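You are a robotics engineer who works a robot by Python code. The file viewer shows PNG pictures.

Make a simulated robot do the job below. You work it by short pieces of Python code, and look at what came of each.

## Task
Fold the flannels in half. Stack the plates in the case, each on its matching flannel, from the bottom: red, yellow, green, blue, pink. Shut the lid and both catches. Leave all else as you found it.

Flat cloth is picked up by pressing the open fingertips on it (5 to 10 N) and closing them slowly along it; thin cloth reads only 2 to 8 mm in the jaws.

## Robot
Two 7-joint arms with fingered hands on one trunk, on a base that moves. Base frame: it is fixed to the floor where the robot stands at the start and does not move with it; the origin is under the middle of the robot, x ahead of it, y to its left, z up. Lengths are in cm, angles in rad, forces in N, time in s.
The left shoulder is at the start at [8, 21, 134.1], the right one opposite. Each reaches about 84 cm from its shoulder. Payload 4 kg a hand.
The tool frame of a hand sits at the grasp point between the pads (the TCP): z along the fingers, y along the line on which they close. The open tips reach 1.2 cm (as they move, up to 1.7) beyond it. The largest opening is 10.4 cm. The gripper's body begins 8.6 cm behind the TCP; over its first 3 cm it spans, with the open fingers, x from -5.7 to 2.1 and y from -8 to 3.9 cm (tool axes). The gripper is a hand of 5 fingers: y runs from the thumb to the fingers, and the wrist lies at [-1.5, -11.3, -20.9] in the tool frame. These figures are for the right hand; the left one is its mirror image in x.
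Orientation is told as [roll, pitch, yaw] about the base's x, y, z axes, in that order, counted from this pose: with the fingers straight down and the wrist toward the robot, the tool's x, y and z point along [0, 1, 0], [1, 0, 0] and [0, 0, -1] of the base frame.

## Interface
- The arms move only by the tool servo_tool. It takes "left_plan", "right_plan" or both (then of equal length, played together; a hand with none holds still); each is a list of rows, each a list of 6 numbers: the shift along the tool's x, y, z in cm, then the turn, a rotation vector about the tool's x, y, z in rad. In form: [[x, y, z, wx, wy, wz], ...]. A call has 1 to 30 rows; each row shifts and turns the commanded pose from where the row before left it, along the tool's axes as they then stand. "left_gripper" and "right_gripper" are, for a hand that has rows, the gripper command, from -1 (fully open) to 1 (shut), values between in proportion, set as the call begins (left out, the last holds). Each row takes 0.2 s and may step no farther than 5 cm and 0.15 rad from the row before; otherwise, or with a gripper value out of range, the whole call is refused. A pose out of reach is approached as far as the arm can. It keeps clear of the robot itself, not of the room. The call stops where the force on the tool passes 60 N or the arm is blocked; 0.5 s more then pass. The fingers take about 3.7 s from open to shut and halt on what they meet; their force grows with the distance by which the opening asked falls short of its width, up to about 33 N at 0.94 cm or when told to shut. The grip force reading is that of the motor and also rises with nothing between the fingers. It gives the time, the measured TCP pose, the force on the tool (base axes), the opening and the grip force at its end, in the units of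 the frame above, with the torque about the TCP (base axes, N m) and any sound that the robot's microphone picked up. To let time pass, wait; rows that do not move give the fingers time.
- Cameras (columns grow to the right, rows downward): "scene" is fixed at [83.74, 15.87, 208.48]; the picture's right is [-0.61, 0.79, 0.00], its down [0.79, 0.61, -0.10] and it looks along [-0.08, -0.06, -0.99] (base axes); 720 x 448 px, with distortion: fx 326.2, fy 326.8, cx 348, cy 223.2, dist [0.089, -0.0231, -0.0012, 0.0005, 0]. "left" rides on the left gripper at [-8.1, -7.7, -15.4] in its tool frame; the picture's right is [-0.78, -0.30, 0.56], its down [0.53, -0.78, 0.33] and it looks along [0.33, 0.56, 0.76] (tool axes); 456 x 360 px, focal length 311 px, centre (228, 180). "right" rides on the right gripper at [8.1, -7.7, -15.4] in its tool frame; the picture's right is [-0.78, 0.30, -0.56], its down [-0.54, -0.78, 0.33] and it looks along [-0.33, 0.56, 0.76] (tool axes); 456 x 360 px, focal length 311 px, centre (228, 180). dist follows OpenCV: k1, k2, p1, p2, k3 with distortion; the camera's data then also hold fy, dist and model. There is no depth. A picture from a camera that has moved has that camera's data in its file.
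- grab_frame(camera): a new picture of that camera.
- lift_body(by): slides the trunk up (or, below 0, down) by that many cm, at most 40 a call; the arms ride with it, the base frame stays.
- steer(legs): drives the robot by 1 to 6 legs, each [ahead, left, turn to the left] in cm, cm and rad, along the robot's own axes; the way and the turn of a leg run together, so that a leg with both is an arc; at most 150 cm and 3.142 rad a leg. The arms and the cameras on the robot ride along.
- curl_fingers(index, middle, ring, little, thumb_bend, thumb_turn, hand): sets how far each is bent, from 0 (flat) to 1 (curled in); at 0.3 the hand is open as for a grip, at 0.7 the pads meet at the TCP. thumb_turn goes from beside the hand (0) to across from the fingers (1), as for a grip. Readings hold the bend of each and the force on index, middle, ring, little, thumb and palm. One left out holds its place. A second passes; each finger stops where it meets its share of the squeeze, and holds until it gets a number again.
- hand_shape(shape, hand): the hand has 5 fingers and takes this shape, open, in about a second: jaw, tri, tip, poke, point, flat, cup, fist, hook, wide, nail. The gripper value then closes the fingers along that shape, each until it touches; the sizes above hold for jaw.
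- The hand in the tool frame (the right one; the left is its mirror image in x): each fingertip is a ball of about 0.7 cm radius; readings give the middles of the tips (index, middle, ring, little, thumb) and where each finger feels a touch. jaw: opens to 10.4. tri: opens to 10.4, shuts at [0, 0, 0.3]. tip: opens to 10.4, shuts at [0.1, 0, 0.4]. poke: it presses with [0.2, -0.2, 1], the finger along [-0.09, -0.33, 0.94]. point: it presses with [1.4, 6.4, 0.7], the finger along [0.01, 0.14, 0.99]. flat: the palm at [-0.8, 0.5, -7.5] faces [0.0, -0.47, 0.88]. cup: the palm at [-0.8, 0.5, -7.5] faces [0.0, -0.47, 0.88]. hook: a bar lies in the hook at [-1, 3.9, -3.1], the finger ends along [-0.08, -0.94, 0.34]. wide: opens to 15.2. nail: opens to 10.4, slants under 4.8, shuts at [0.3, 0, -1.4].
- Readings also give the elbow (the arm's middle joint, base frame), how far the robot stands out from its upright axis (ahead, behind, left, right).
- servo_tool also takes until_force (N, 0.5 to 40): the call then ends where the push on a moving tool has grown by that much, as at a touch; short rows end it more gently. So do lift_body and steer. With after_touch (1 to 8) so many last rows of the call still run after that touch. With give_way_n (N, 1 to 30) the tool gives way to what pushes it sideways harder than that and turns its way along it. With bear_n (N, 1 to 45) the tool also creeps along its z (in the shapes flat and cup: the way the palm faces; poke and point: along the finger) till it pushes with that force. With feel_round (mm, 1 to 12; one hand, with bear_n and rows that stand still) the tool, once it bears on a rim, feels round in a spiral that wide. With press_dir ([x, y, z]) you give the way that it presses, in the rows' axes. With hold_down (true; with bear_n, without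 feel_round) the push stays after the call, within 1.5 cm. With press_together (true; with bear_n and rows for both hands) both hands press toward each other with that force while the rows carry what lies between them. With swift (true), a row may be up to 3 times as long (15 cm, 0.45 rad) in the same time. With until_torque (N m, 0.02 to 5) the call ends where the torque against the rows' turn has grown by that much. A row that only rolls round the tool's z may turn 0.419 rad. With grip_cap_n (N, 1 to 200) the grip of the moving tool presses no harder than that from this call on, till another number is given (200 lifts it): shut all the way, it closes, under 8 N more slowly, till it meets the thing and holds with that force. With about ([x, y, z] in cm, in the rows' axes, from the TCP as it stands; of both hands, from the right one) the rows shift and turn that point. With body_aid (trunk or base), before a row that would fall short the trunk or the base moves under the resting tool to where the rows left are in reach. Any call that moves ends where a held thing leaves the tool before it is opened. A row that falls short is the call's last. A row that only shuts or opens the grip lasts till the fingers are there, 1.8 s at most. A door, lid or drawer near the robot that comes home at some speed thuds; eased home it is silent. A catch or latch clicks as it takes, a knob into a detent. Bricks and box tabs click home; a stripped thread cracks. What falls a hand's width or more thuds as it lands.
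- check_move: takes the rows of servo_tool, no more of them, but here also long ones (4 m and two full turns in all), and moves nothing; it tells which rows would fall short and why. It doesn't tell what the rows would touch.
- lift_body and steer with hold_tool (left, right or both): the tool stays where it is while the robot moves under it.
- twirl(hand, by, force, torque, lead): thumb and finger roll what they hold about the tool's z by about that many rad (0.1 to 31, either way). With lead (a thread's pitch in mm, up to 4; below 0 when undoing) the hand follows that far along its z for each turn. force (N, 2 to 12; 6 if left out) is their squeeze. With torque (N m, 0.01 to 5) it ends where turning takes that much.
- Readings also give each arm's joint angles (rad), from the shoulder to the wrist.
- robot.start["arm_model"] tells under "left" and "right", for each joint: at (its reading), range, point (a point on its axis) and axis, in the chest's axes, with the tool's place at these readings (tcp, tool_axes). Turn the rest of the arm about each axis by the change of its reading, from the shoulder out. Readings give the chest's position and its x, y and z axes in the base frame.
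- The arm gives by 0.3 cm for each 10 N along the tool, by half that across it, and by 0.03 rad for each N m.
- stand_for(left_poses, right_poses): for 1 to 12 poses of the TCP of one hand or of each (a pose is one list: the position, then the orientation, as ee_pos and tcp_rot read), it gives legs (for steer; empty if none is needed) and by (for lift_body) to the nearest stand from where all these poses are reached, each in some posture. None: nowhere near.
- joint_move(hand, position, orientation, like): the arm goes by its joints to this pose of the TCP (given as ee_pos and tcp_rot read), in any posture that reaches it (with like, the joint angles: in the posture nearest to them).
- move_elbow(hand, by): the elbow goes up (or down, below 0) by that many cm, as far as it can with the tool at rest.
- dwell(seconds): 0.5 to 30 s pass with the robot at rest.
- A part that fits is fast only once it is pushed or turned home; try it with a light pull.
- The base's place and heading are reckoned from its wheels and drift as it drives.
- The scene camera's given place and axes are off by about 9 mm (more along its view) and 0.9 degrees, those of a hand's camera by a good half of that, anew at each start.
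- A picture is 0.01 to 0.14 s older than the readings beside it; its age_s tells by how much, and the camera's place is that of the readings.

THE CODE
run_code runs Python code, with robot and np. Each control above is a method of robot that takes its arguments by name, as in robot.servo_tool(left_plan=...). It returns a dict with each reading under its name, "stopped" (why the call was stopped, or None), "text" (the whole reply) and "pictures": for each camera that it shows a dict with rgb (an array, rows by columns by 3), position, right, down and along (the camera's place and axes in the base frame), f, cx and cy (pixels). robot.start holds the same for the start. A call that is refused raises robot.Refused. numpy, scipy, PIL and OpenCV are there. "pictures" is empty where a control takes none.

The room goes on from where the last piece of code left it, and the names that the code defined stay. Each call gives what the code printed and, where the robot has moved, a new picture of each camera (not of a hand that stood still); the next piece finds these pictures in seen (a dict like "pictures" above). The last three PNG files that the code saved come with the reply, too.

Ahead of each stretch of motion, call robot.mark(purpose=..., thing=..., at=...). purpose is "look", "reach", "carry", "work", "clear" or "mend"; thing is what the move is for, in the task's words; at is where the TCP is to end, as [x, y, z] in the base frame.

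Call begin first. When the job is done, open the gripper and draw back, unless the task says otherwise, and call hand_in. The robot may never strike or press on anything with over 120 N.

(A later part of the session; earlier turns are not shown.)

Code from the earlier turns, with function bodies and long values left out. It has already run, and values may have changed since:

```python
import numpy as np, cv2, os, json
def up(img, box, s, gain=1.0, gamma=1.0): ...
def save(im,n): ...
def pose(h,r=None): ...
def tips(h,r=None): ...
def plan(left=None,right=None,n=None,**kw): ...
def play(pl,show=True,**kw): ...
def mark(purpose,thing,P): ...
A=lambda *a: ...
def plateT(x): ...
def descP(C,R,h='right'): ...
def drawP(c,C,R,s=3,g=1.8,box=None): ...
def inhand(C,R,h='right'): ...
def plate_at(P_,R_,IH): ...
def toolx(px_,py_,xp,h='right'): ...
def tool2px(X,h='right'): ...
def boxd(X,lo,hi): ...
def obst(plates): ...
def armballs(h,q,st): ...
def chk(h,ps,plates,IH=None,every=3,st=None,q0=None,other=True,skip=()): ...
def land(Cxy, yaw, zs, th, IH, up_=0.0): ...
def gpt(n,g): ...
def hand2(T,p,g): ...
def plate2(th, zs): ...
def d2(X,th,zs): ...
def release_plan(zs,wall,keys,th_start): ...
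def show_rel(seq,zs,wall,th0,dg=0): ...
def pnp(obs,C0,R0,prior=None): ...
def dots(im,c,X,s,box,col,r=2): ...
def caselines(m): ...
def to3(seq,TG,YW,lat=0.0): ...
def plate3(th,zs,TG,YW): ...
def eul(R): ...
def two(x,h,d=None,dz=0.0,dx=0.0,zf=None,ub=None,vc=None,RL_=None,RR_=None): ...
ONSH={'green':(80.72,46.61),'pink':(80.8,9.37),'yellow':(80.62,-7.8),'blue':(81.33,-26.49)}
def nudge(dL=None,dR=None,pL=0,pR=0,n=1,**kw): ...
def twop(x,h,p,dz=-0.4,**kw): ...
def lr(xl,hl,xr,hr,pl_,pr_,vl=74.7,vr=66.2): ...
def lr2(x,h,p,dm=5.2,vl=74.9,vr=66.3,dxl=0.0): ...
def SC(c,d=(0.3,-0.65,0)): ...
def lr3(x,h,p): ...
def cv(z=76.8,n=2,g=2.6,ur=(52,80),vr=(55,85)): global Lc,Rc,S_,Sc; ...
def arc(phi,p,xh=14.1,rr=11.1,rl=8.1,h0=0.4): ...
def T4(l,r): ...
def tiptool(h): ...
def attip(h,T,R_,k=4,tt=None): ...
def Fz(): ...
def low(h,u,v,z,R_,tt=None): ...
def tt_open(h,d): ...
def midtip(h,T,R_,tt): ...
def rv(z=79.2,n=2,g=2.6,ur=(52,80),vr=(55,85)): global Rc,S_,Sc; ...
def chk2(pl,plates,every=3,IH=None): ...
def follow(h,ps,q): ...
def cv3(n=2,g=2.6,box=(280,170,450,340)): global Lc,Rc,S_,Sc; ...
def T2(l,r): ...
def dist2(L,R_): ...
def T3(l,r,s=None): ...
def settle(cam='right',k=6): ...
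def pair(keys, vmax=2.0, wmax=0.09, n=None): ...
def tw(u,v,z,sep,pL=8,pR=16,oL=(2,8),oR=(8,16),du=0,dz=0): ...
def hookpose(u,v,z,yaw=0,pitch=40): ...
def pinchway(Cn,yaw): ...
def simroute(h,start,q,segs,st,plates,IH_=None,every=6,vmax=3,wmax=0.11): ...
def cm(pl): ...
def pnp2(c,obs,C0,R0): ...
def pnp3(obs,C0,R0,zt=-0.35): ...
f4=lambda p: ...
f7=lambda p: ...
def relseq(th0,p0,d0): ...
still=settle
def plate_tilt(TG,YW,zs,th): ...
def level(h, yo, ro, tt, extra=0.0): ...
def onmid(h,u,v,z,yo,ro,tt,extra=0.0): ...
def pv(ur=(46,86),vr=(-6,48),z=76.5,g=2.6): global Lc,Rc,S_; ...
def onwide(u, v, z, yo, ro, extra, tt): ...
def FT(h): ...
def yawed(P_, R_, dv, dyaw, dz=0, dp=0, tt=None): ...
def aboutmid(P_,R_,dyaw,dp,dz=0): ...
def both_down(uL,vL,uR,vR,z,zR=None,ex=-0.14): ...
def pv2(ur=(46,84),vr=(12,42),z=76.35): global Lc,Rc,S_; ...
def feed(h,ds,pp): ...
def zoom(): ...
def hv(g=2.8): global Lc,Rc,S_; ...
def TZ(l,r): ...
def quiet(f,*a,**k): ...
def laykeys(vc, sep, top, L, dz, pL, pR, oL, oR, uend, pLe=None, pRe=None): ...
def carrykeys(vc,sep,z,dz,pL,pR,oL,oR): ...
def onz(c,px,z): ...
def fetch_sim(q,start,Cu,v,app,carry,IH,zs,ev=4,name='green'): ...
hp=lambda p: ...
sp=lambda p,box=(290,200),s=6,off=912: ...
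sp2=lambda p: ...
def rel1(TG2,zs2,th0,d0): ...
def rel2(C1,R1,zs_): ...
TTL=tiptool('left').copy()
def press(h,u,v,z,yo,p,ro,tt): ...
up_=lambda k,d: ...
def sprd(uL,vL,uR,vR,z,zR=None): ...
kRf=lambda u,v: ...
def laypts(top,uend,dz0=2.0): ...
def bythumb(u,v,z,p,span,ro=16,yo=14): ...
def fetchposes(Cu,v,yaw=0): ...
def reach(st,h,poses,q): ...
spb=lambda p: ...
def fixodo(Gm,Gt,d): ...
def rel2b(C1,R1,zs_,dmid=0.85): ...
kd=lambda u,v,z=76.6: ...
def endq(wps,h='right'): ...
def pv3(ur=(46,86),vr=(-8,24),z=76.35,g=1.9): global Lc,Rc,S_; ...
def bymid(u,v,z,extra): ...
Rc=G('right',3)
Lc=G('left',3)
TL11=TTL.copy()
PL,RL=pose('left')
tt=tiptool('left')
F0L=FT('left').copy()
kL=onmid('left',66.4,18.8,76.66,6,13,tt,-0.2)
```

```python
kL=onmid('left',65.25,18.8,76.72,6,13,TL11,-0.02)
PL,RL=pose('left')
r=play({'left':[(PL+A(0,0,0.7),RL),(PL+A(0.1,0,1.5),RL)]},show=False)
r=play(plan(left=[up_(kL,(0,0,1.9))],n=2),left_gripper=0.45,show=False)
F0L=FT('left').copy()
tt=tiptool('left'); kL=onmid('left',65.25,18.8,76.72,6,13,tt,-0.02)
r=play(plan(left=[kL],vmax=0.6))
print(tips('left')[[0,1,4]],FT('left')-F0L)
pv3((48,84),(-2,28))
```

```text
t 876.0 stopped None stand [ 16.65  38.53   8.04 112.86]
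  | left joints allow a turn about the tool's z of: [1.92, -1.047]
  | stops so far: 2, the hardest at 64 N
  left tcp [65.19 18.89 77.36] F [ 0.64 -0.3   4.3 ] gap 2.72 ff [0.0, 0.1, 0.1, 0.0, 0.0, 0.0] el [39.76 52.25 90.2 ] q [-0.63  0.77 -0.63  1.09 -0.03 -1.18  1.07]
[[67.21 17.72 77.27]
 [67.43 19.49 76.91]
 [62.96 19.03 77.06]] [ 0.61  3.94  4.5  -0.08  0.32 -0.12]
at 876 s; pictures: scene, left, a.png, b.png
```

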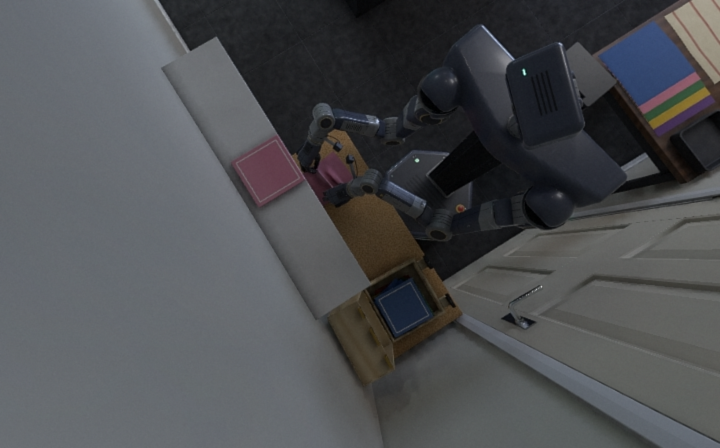

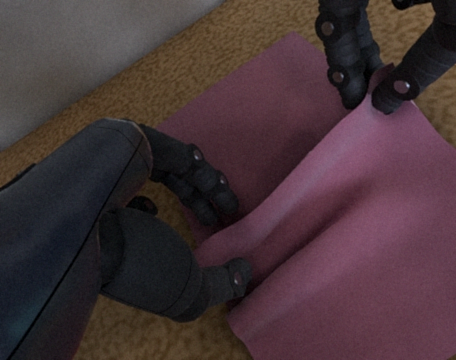

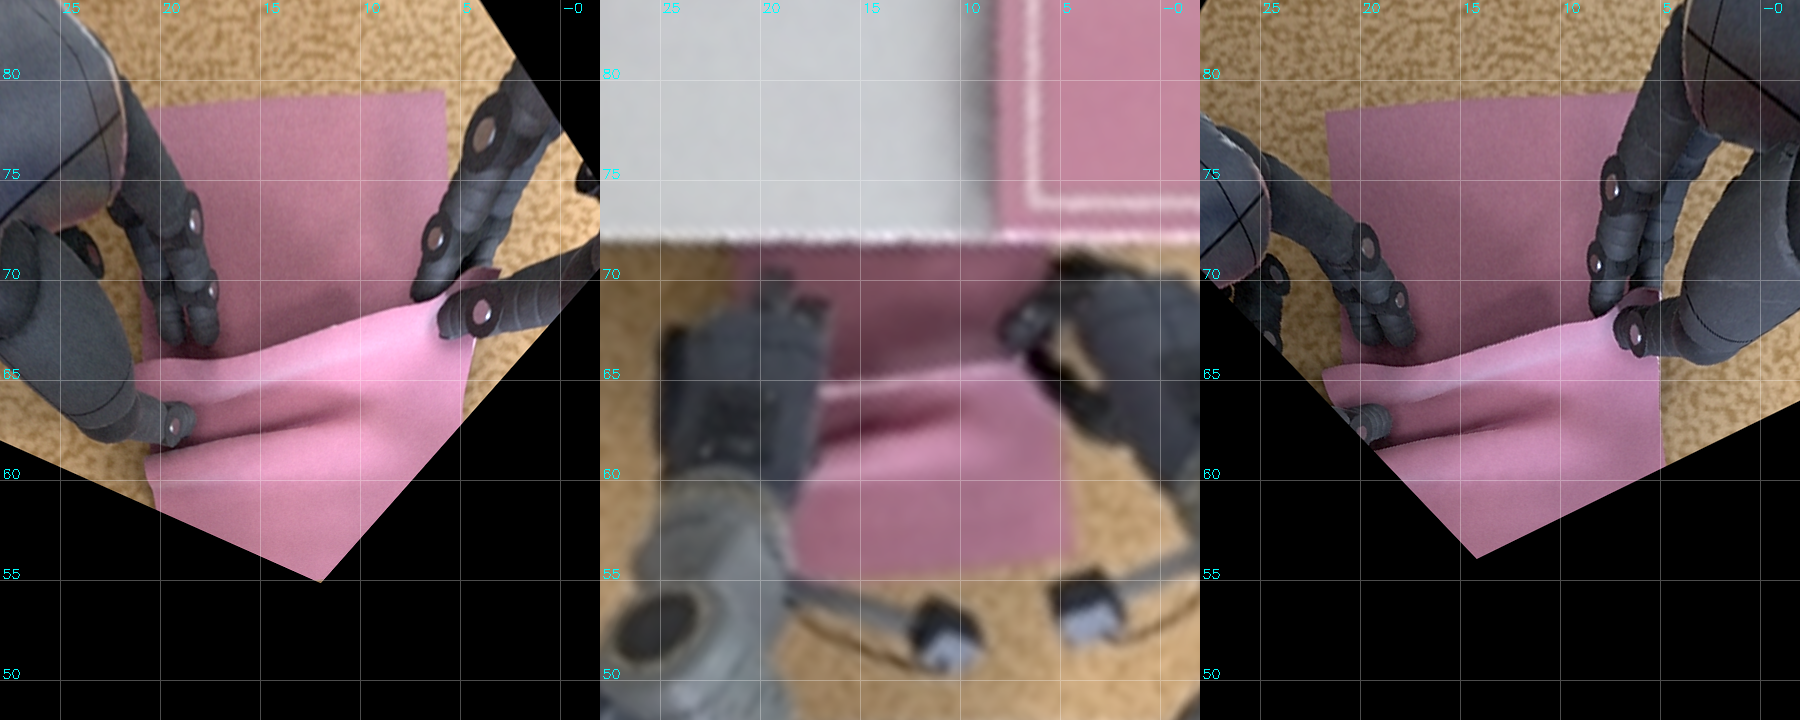

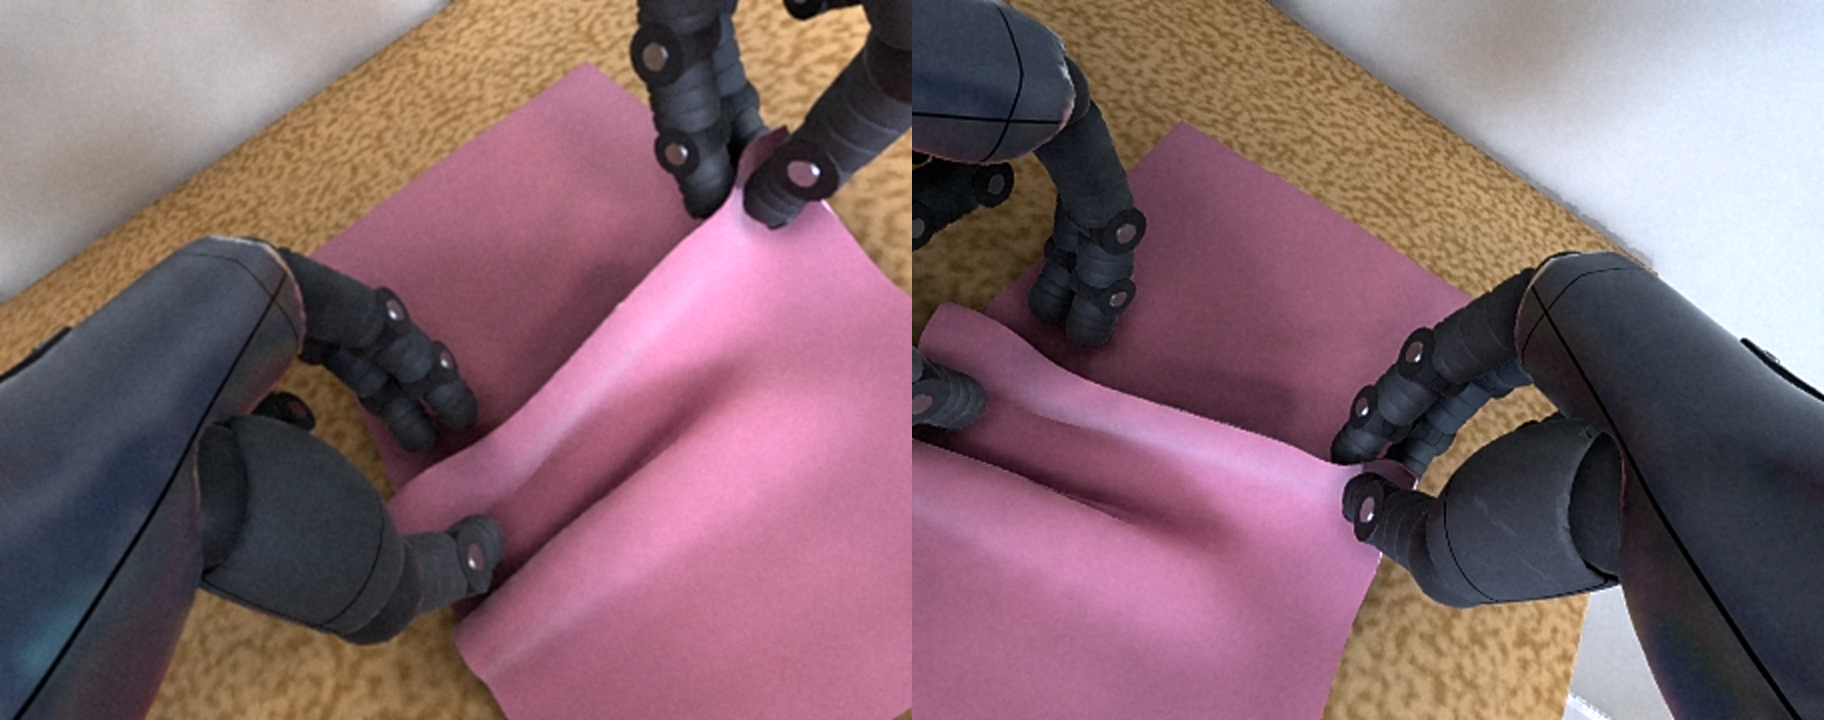

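```python
r=nudge(dL=(0,0,-0.14),pL=-0.5,n=1,show=False)
print(tips('left')[[0,1,4]],FT('left')-F0L)
r=nudge(dL=(0,0,0),pL=1.0,n=5,left_gripper=0.66,grip_cap_n=14)
print(tips('left')[[0,1,4]],FT('left')-F0L)
pv3((48,84),(-2,28))
```

```text
[[67.17 17.71 77.24]
 [67.49 19.42 76.83]
 [62.93 19.03 77.05]] [ 2.1   2.45  5.8  -0.    0.28 -0.12]
t 878.2 stopped None stand [ 16.64  38.54   8.04 112.86]
  | left joints allow a turn about the tool's z of: [1.92, -1.222]
  | stops so far: 2, the hardest at 64 N
  left tcp [65.16 18.99 77.18] F [ 1.61 -2.72  3.6 ] gap 1.31 ff [0.0, 0.1, 0.0, 0.0, 0.1, 0.0] el [39.69 52.44 90.  ] q [-0.63  0.76 -0.63  1.1  -0.04 -1.17  1.08]
[[66.24 17.93 77.15]
 [66.35 19.68 76.86]
 [64.11 18.96 76.98]] [1.58 1.52 3.8  0.25 0.19 0.1 ]
at 878 s; pictures: scene, left, a.png, b.png
```

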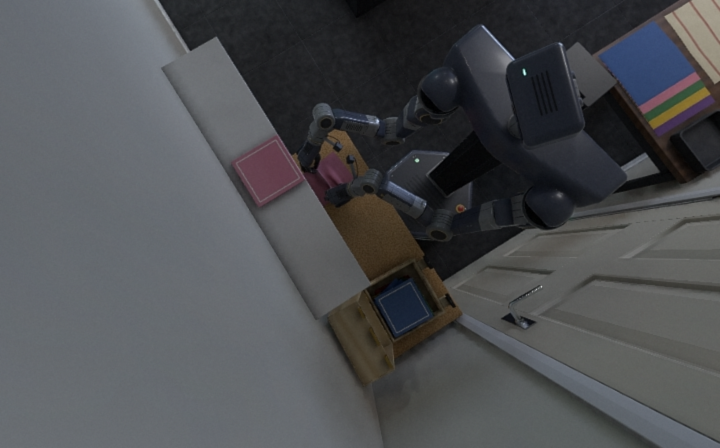

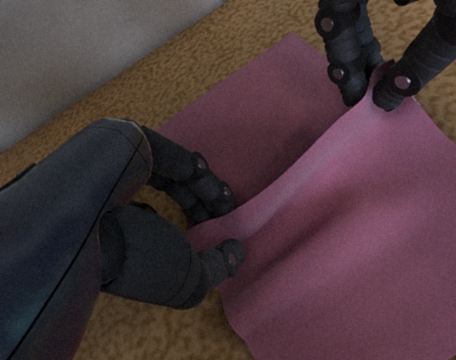

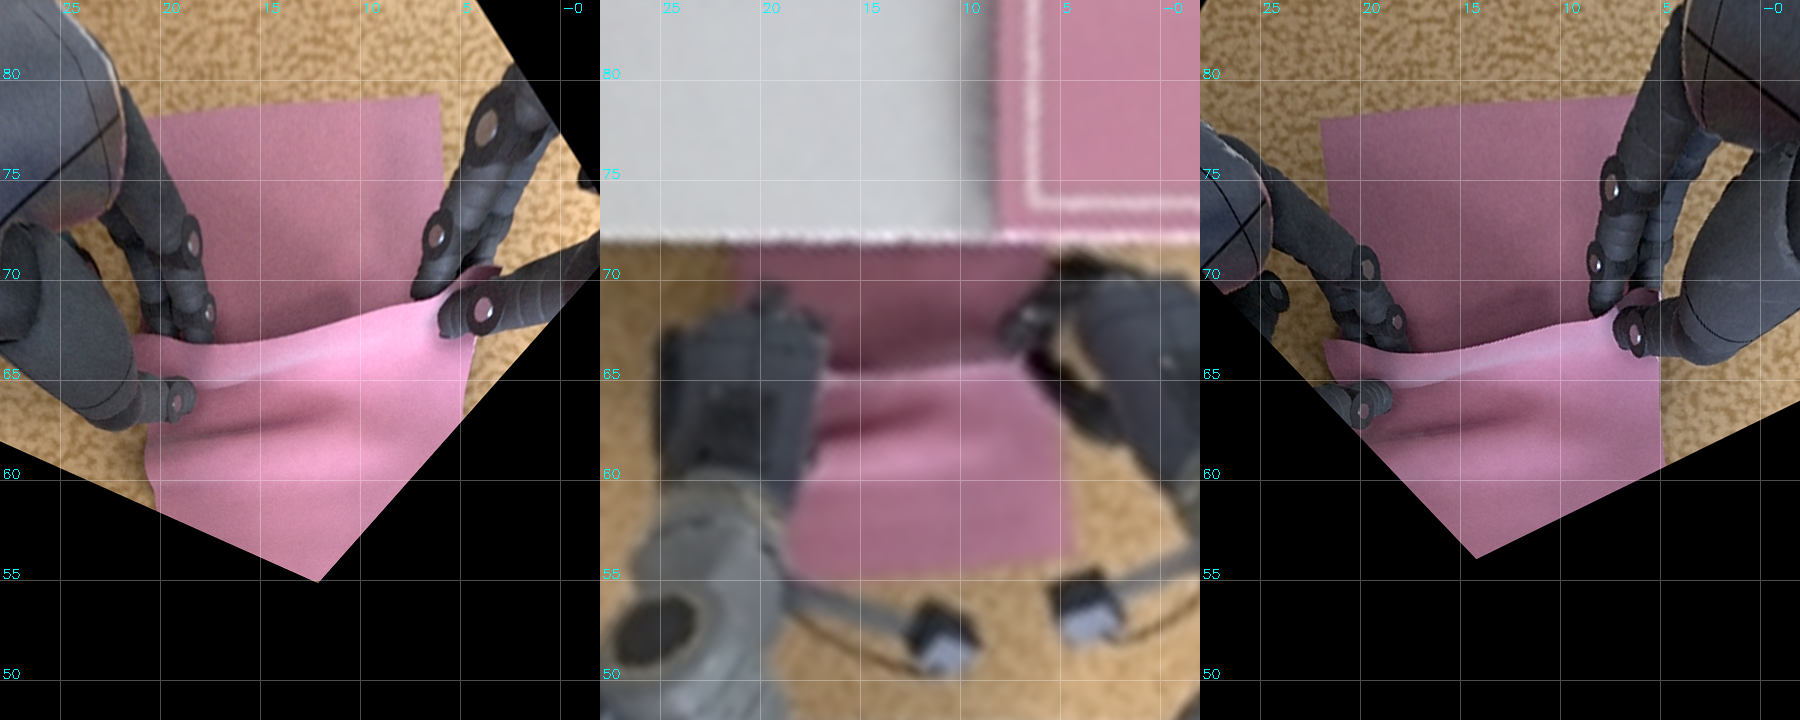

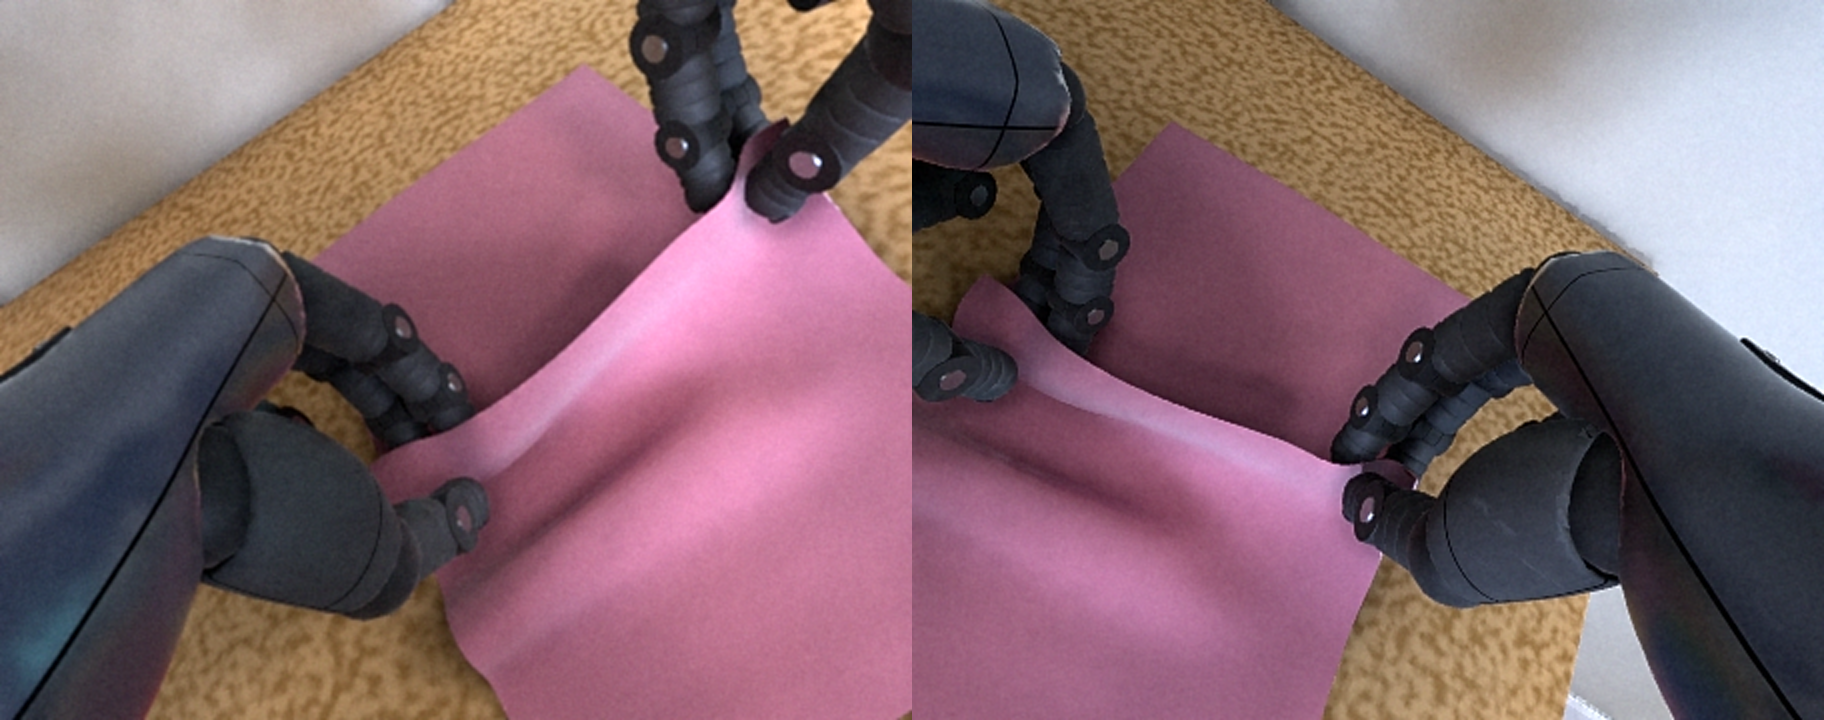

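```python
r=nudge(dL=(0,0,0.08),n=7,left_gripper=1.0,grip_cap_n=14)
print(tips('left')[[0,1,4]],FT('left')-F0L)
pv3((48,84),(-2,28))
```

```text
t 880.3 stopped None stand [ 16.65  38.53   8.04 112.86]
  | left joints allow a turn about the tool's z of: [1.92, -1.222]
  | stops so far: 2, the hardest at 64 N
  left tcp [65.18 18.96 77.24] F [ 2.11 -3.81  2.1 ] gap 0.55 ff [0.0, 0.1, 0.0, 0.1, 0.1, 0.1] el [39.69 52.44 90.  ] q [-0.63  0.76 -0.63  1.1  -0.04 -1.17  1.07]
[[65.94 17.94 77.11]
 [66.1  19.53 76.98]
 [64.65 18.91 77.12]] [2.08 0.43 2.3  0.2  0.09 0.01]
at 880 s; pictures: scene, left, a.png, b.png
```

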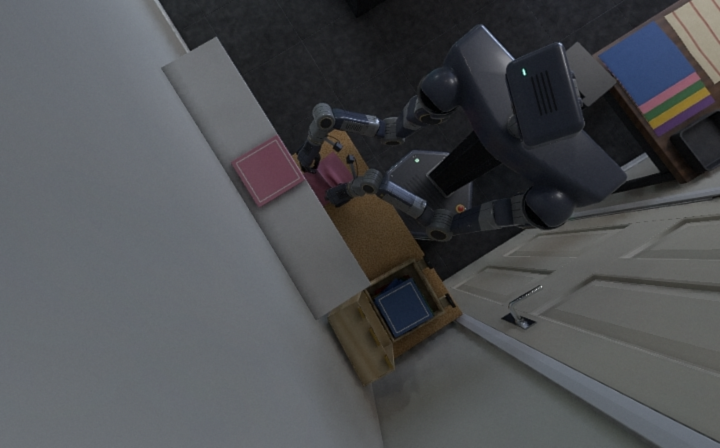

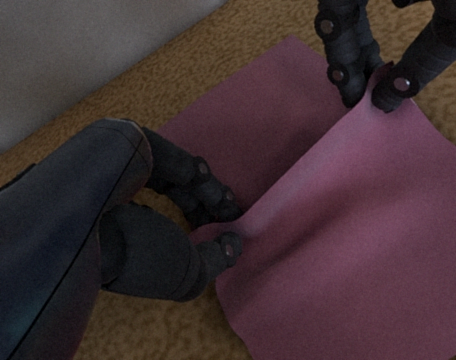

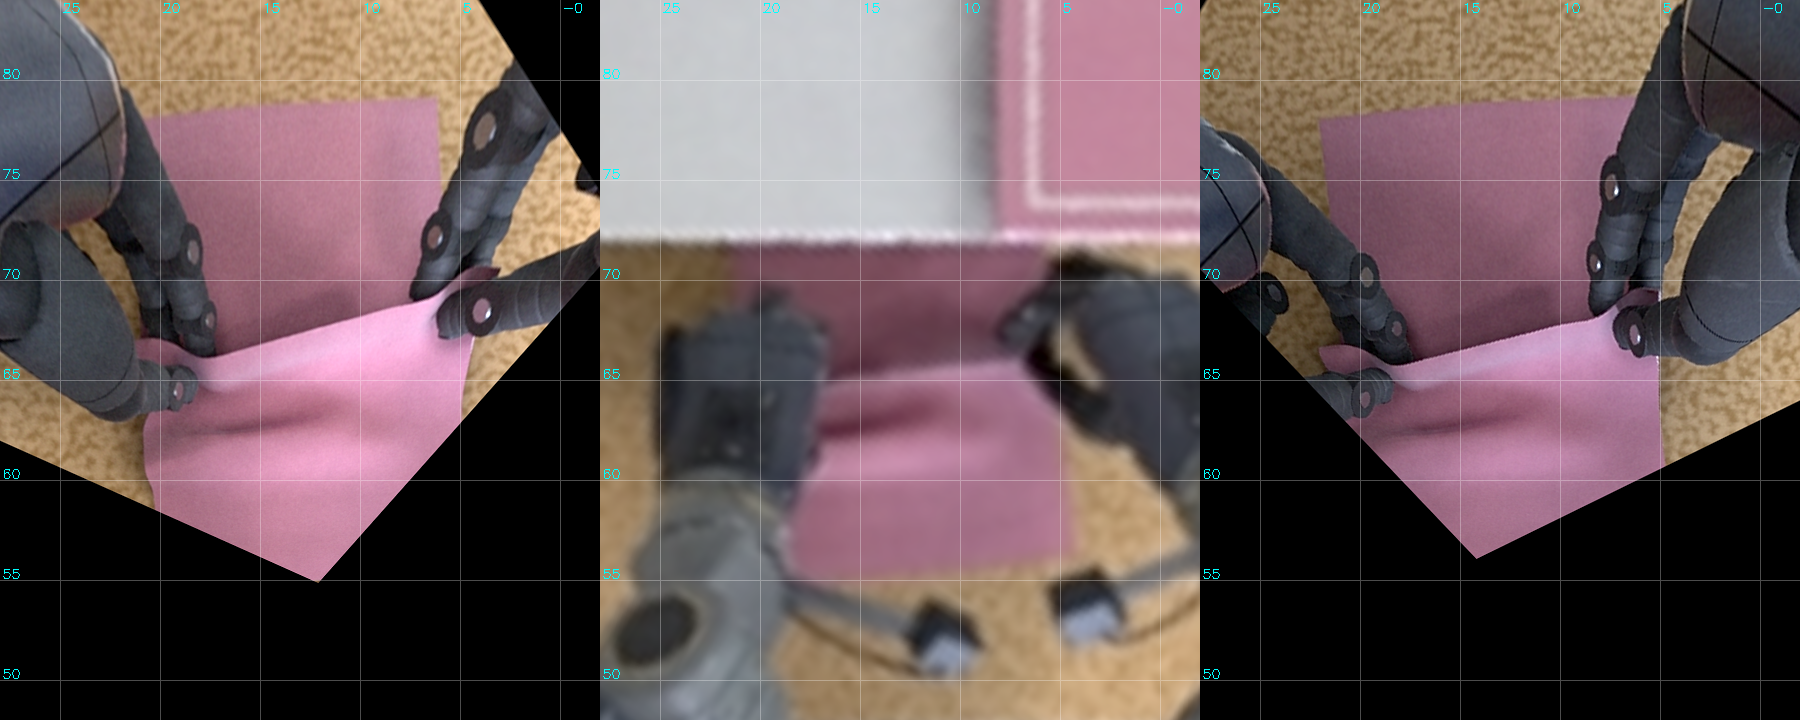

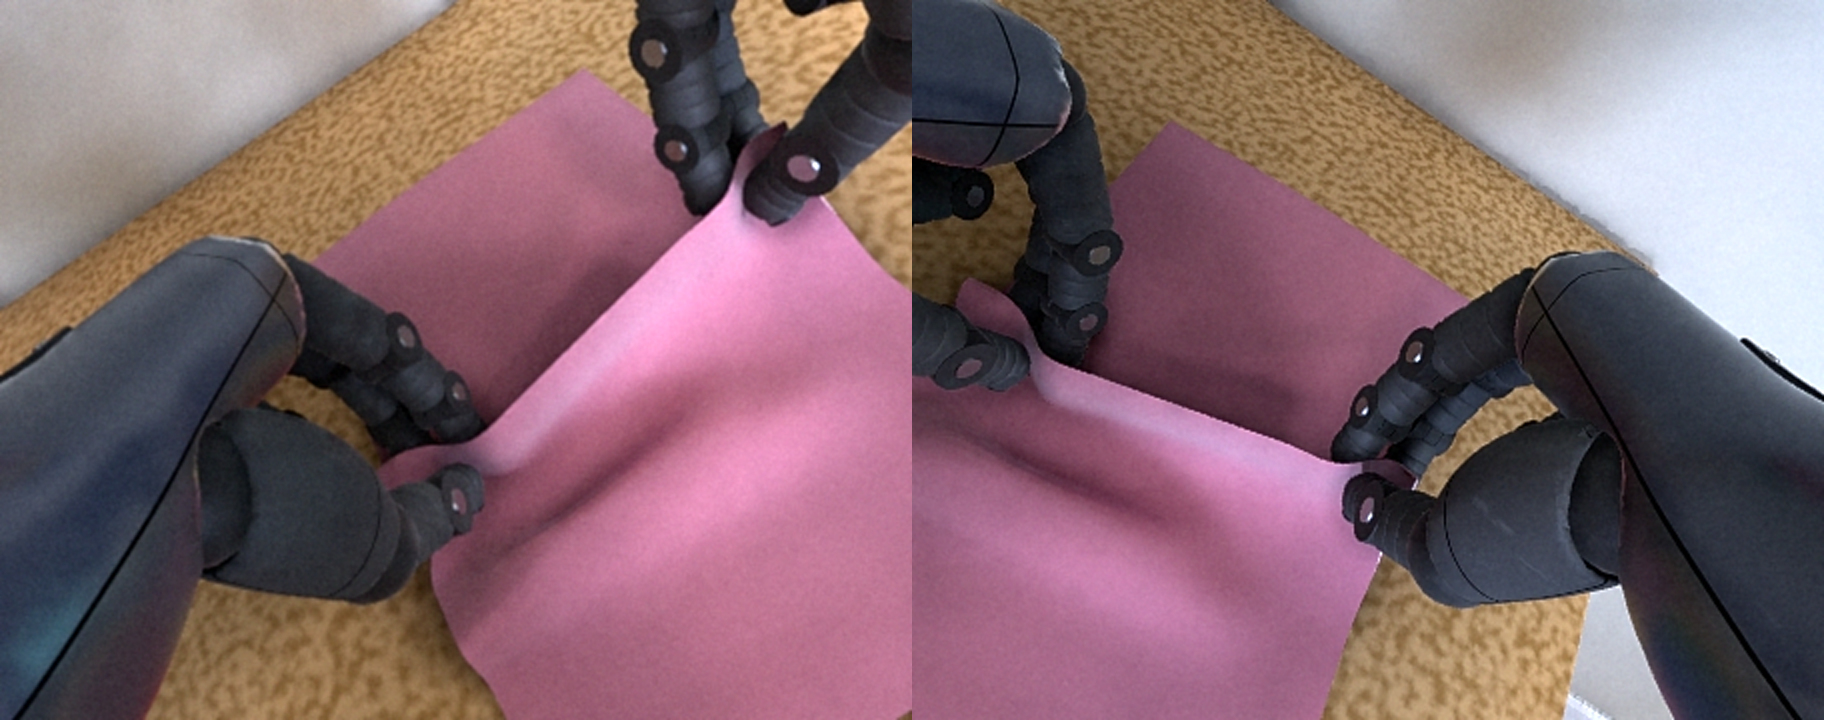

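```python
SEP=11.7
for h in('left','right'): print(h,np.round(eul(pose(h)[1]),1) if 'eul' in globals() else '')
ks=[tw(65.6,13.3,81.0,SEP,3,3,(6,13),(9,13),-0.8,-0.6),tw(64.6,15,86.5,SEP,5,12,(7,12),(12,15)),tw(62.5,19,92.8,SEP,7,17,(6,11),(12,14),0,0.3)]
pl=pair(ks,vmax=1.5)
print(len(pl['left']),cm(pl)[0]); print(chk2(pl,ONSH,3))
```

```text
left [ -6  -3 -13]
right [ 8 -1 13]
14 every row is in reach
 0  l [65.2 19.  77.7] q[-0.6  0.8 -0.6  1.1 -0.  -1.2  1.1] 0.4 table#8 r [66.5  7.2 79.9] q[ 0.9  0.4 -0.2  1.7  0.6 -1.6 -0.5] 2.3 table#8 | apart 1.7
 1  l [65.2 19.  78.9] q[-0.6  0.8 -0.6  1.1 -0.  -1.2  1.1] 1.5 table#8 r [66.4  7.3 80.3] q[ 0.9  0.4 -0.2  1.7  0.7 -1.6 -0.5] 2.7 table#8 | apart 1.4
 2  l [65.2 19.1 80.3] q[-0.6  0.8 -0.6  1.1 -0.  -1.2  1. ] 2.9 table#8 r [66.1  7.4 81. ] q[ 0.9  0.4 -0.2  1.7  0.7 -1.6 -0.5] 3.4 table#8 | apart 1.2
 3  l [65.2 19.3 81.6] q[-0.6  0.8 -0.6  1.1 -0.  -1.3  1. ] 4.2 table#8 r [65.8  7.6 82. ] q[ 0.9  0.4 -0.2  1.7  0.7 -1.6 -0.5] 4.5 table#8 | apart 1.3
 6  l [64.8 20.6 85.7] q[-0.6  0.8 -0.6  1.3  0.  -1.4  1. ] 7.1 k1#18 r [64.8  8.9 85.8] q[ 1.   0.3 -0.2  1.8  0.8 -1.7 -0.5] 8.3 table#8 | apart 2.7
 9  l [63.8 22.3 89.5] q[-0.6  0.9 -0.6  1.4  0.  -1.5  1. ] 6.7 k1#18 r [63.8 10.6 89.3] q[ 0.9  0.3 -0.1  2.   0.9 -1.7 -0.4] 11.9 table#8 | apart 3.0
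12  l [62.7 24.5 92.6] q[-0.5  0.9 -0.6  1.5  0.  -1.6  0.9] 6.3 k1#18 r [62.7 12.8 92.3] q[ 0.9  0.3 -0.1  2.1  0.9 -1.7 -0.3] 11.0 shelf#6 | apart 3.1
13  l [62.5 24.8 93. ] q[-0.5  0.9 -0.6  1.5  0.  -1.6  0.9] 6.3 k1#18 r [62.5 13.2 92.6] q[ 0.9  0.3 -0.1  2.1  0.9 -1.7 -0.3] 10.8 shelf#6 | apart 3.1
0.3905717383639029
at 880 s; pictures: scene
```

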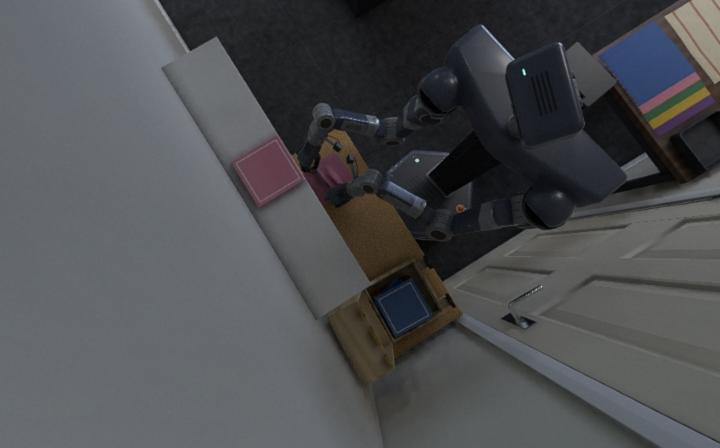

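```python
mark('work','pink flannel',ks[-1][0][0])
r=play(pl)
still(); hv(2.0)
```

```text
t 883.4 stopped None stand [ 16.65  38.53   8.04 112.88]
  | left joints allow a turn about the tool's z of: [3.142, -2.094]
  | right joints allow a turn about the tool's z of: [1.047, -3.316]
  | stops so far: 2, the hardest at 64 N
  left tcp [62.41 24.8  92.88] F [ 1.9  -4.42 -1.  ] gap 0.3 ff [0.0, 0.0, 0.0, 0.0, 0.0, 0.0] el [42.25 53.29 92.  ] q [-0.54  0.86 -0.62  1.57 -0.01 -1.66  0.94]
  right tcp [62.48 13.1  92.67] F [ 0.16  1.33 -1.4 ] gap 0.4 ff [0.0, 0.0, 0.0, 0.1, 0.0, 0.0] el [33.2  13.19 83.9 ] q [ 0.93  0.33 -0.13  2.14  0.89 -1.76 -0.3 ]
at 885 s; pictures: scene, right, left, b.png, c.png
```

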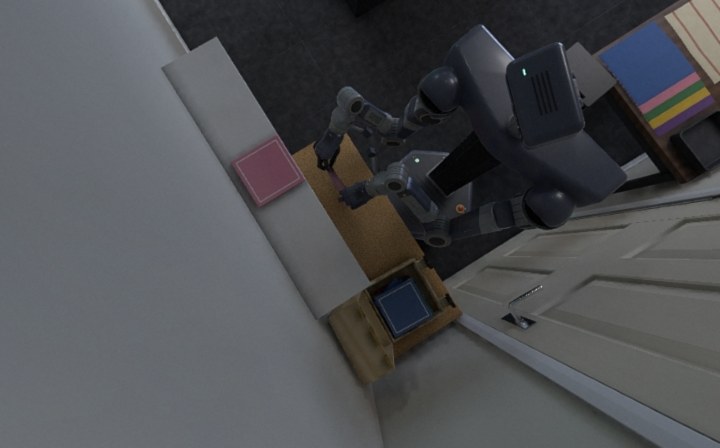

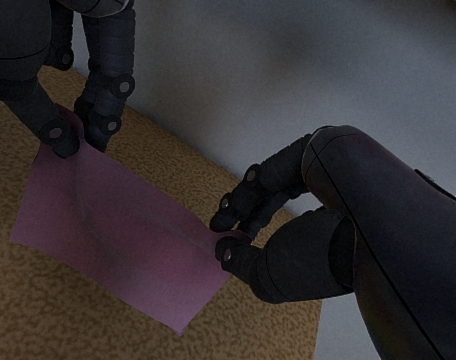

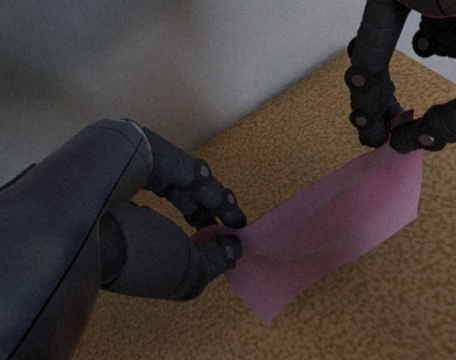

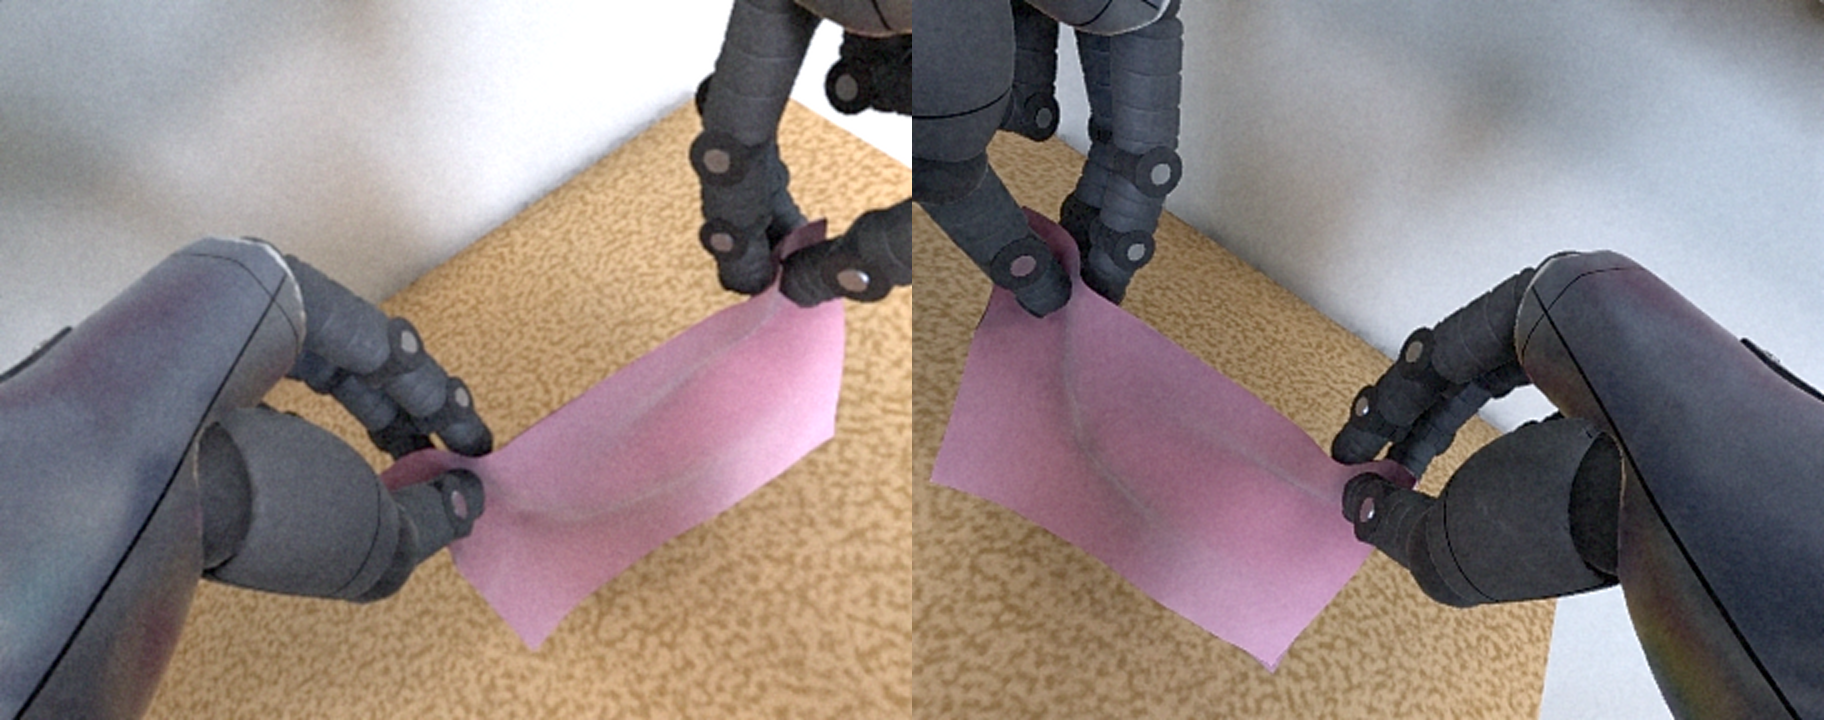

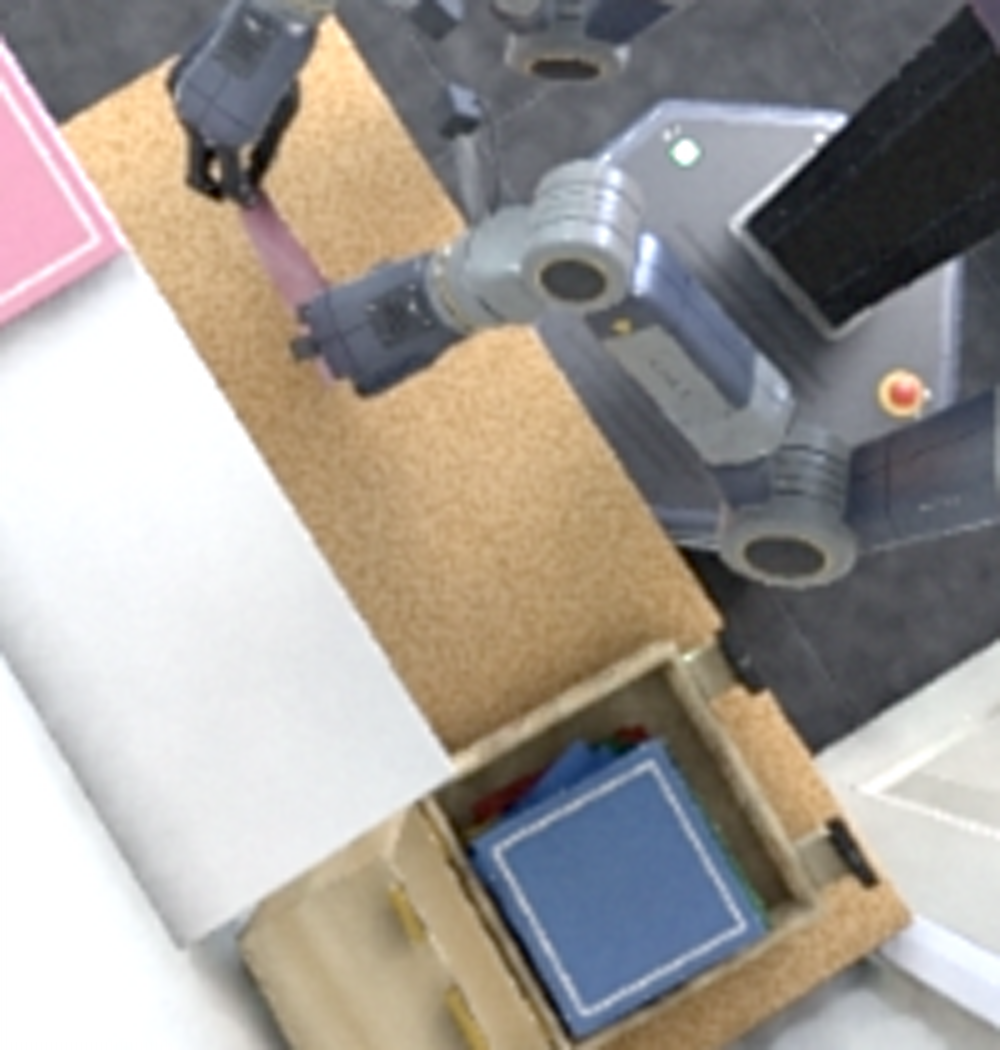

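```python
print('bl',T2((535,650),(932,481))); print('br',T2((833,434),(1272,665)))
print('finL',T2((383,478),(1025,207))); print('finR',T2((825,218),(1417,478)))
print(pose('left')[0],pose('right')[0])
save(np.hstack([up(Lc['rgb'],(200,150,440,340),4,2.0,0.8),up(Rc['rgb'],(0,150,240,340),4,2.2,0.8)]),'a.png')
```

```text
bl (array([59.99, 27.27, 81.05]), [array([ 0. , -0.2]), array([-0.3,  0.1])])
br (array([61.91, 11.69, 80.33]), [array([0. , 0.2]), array([ 0.2, -0.1])])
finL (array([62.18, 26.09, 94.46]), [array([-0. ,  0.7]), array([ 0.7, -0.2])])
finR (array([62.01, 12.21, 94.27]), [array([-0.,  0.]), array([ 0., -0.])])
[62.41 24.8  92.88] [62.48 13.1  92.67]
at 885 s; pictures: a.png
```

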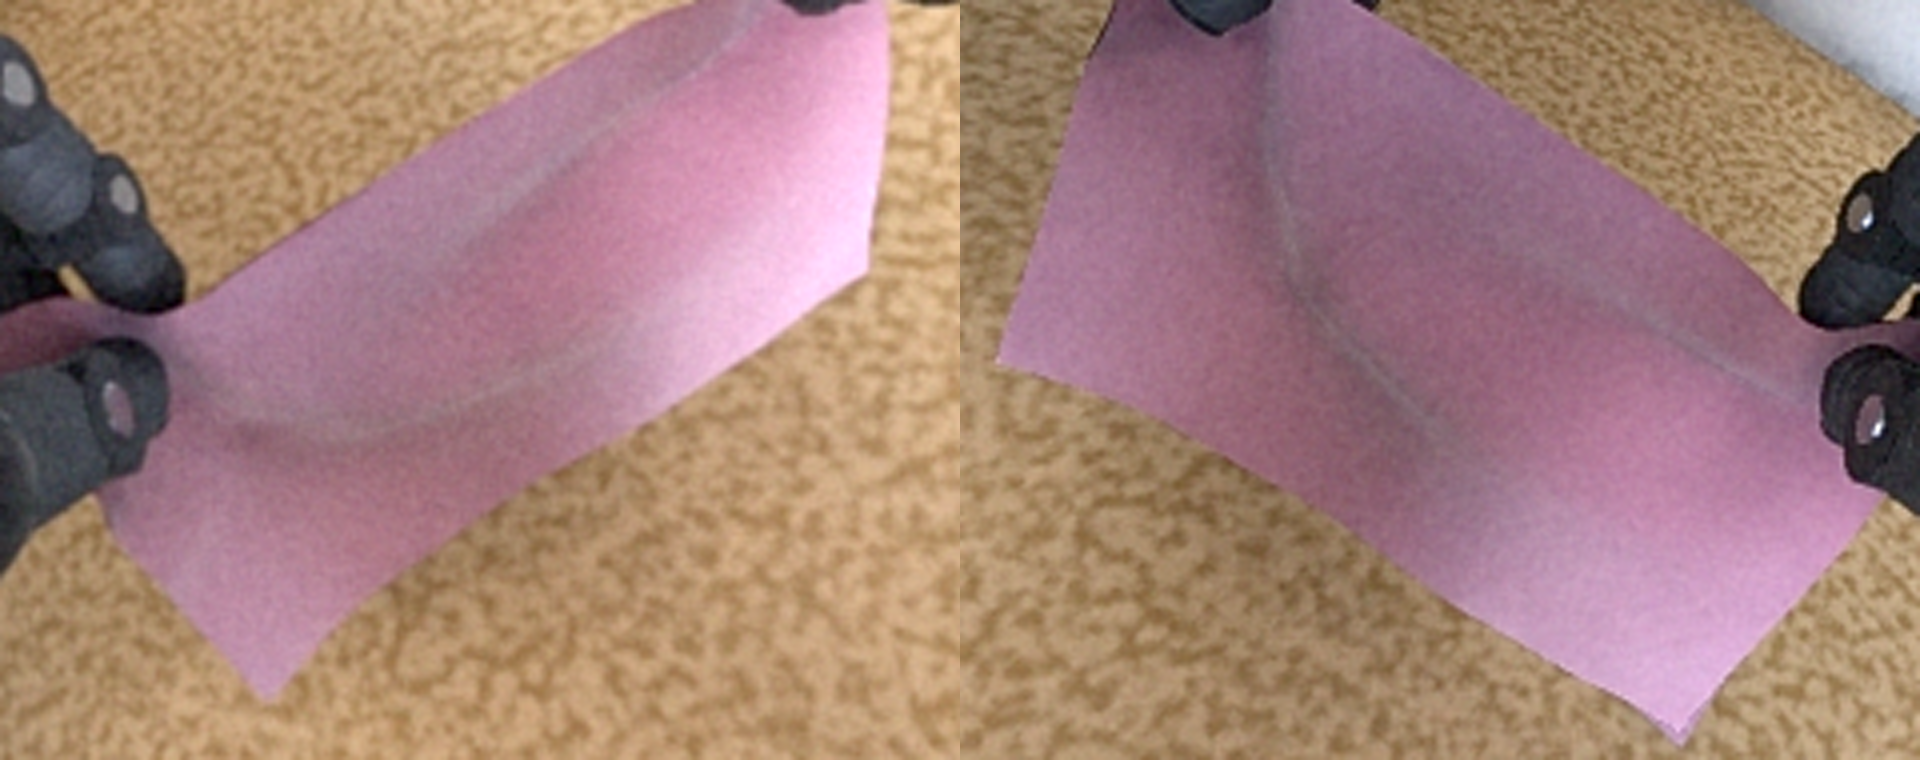

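```python
VC=69.7; pL=14; pR=30; oL=(-3,-1); oR=(14,15); top=82.83
ks=carrykeys(VC,SEP,97.9,0.3,pL,pR,oL,oR)[:2]+[tw(58.6,VC-5,98.3,SEP,pL,pR,oL,oR,0,0.3),tw(57.5,VC,97.6,SEP,pL,pR,oL,oR,0,0.3)]
pl=pair(ks,vmax=2.2)
print(len(pl['left']),cm(pl)[0]); print(chk2(pl,ONSH,3))
```

```text
26 every row is in reach
 0  l [62.4 25.5 93.1] q[-0.5  0.9 -0.6  1.6 -0.  -1.7  0.9] 6.1 k1#18 r [62.5 13.8 92.9] q[ 0.9  0.3 -0.1  2.1  0.9 -1.7 -0.3] 10.7 shelf#6 | apart 2.8
 3  l [62.2 31.2 94.8] q[-0.4  0.8 -0.6  1.7 -0.  -1.8  0.8] 4.9 k1#18 r [62.2 19.5 94.5] q[ 0.8  0.3 -0.2  2.3  0.8 -1.7 -0.2] 10.0 shelf#6 | apart 2.5
 6  l [61.8 37.4 96. ] q[-0.3  0.8 -0.6  1.9 -0.  -1.8  0.7] 4.4 k1#18 r [61.8 25.7 95.7] q[ 0.6  0.2 -0.3  2.4  0.6 -1.6  0. ] 9.8 shelf#6 | apart 2.2
 9  l [61.4 43.7 96.8] q[-0.1  0.7 -0.6  2.   0.  -1.9  0.6] 4.8 k1#18 r [61.4 32.  96.5] q[ 0.5  0.2 -0.5  2.4  0.3 -1.5  0.2] 9.9 shelf#6 | apart 2.0
12  l [60.8 50.1 97.5] q[ 0.   0.7 -0.5  2.1  0.1 -1.9  0.5] 5.8 k1#18 r [60.8 38.4 97.2] q[ 0.3  0.3 -0.6  2.4  0.1 -1.5  0.4] 10.2 shelf#6 | apart 1.9
15  l [60.1 56.4 98. ] q[ 0.2  0.7 -0.5  2.2  0.1 -1.9  0.3] 7.4 k1#18 r [60.1 44.7 97.7] q[ 0.1  0.4 -0.7  2.3 -0.2 -1.5  0.6] 8.4 table#18 | apart 1.8
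18  l [59.5 62.8 98.3] q[ 0.3  0.6 -0.4  2.2  0.3 -1.9  0.2] 9.4 k1#18 r [59.5 51.1 98. ] q[-0.1  0.5 -0.8  2.1 -0.3 -1.5  0.8] 7.3 table#18 | apart 1.8
21  l [58.8 69.1 98.4] q[ 0.5  0.6 -0.3  2.2  0.4 -1.9 -0. ] 7.4 lever#22 r [58.8 57.4 98.1] q[-0.3  0.7 -0.8  1.9 -0.4 -1.5  1. ] 8.0 table#18 | apart 1.8
24  l [57.7 74.8 97.9] q[ 0.6  0.6 -0.2  2.1  0.5 -1.9 -0.2] 3.3 lever#23 r [57.7 63.1 97.6] q[-0.5  0.7 -0.8  1.7 -0.4 -1.5  1.1] 9.5 table#18 | apart 1.8
25  l [57.5 75.6 97.8] q[ 0.6  0.6 -0.1  2.1  0.5 -1.9 -0.2] 2.8 lever#23 r [57.5 63.9 97.4] q[-0.5  0.8 -0.8  1.7 -0.4 -1.5  1.1] 9.7 table#18 | apart 1.8
1.8002424156899206
at 885 s; pictures: scene
```

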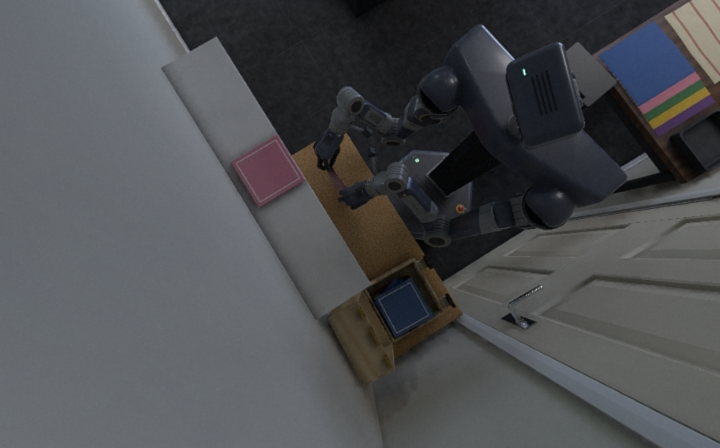

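```python
mark('carry','pink flannel',ks[-1][0][0])
r=play(pl)
still(); hv(2.4)
```

```text
t 890.8 stopped None stand [ 16.65  38.53   8.04 112.83]
  | left joints allow a turn about the tool's z of: [2.967, -1.222]
  | right joints allow a turn about the tool's z of: [2.618, -4.363]
  | stops so far: 2, the hardest at 64 N
  left tcp [57.58 75.48 97.65] F [ 2.55 -3.87 -0.1 ] gap 0.3 ff [0.1, 0.0, 0.0, 0.0, 0.1, 0.1] el [32.57 71.23 86.8 ] q [ 0.63  0.59 -0.12  2.16  0.54 -1.88 -0.19]
  right tcp [57.46 63.87 97.4 ] F [ 0.55  0.83 -0.2 ] gap 0.4 ff [0.0, 0.0, 0.0, 0.0, 0.1, 0.0] el [44.28 29.28 89.9 ] q [-0.49  0.75 -0.81  1.74 -0.43 -1.54  1.11]
at 891 s; pictures: scene, right, left, b.png, c.png
```

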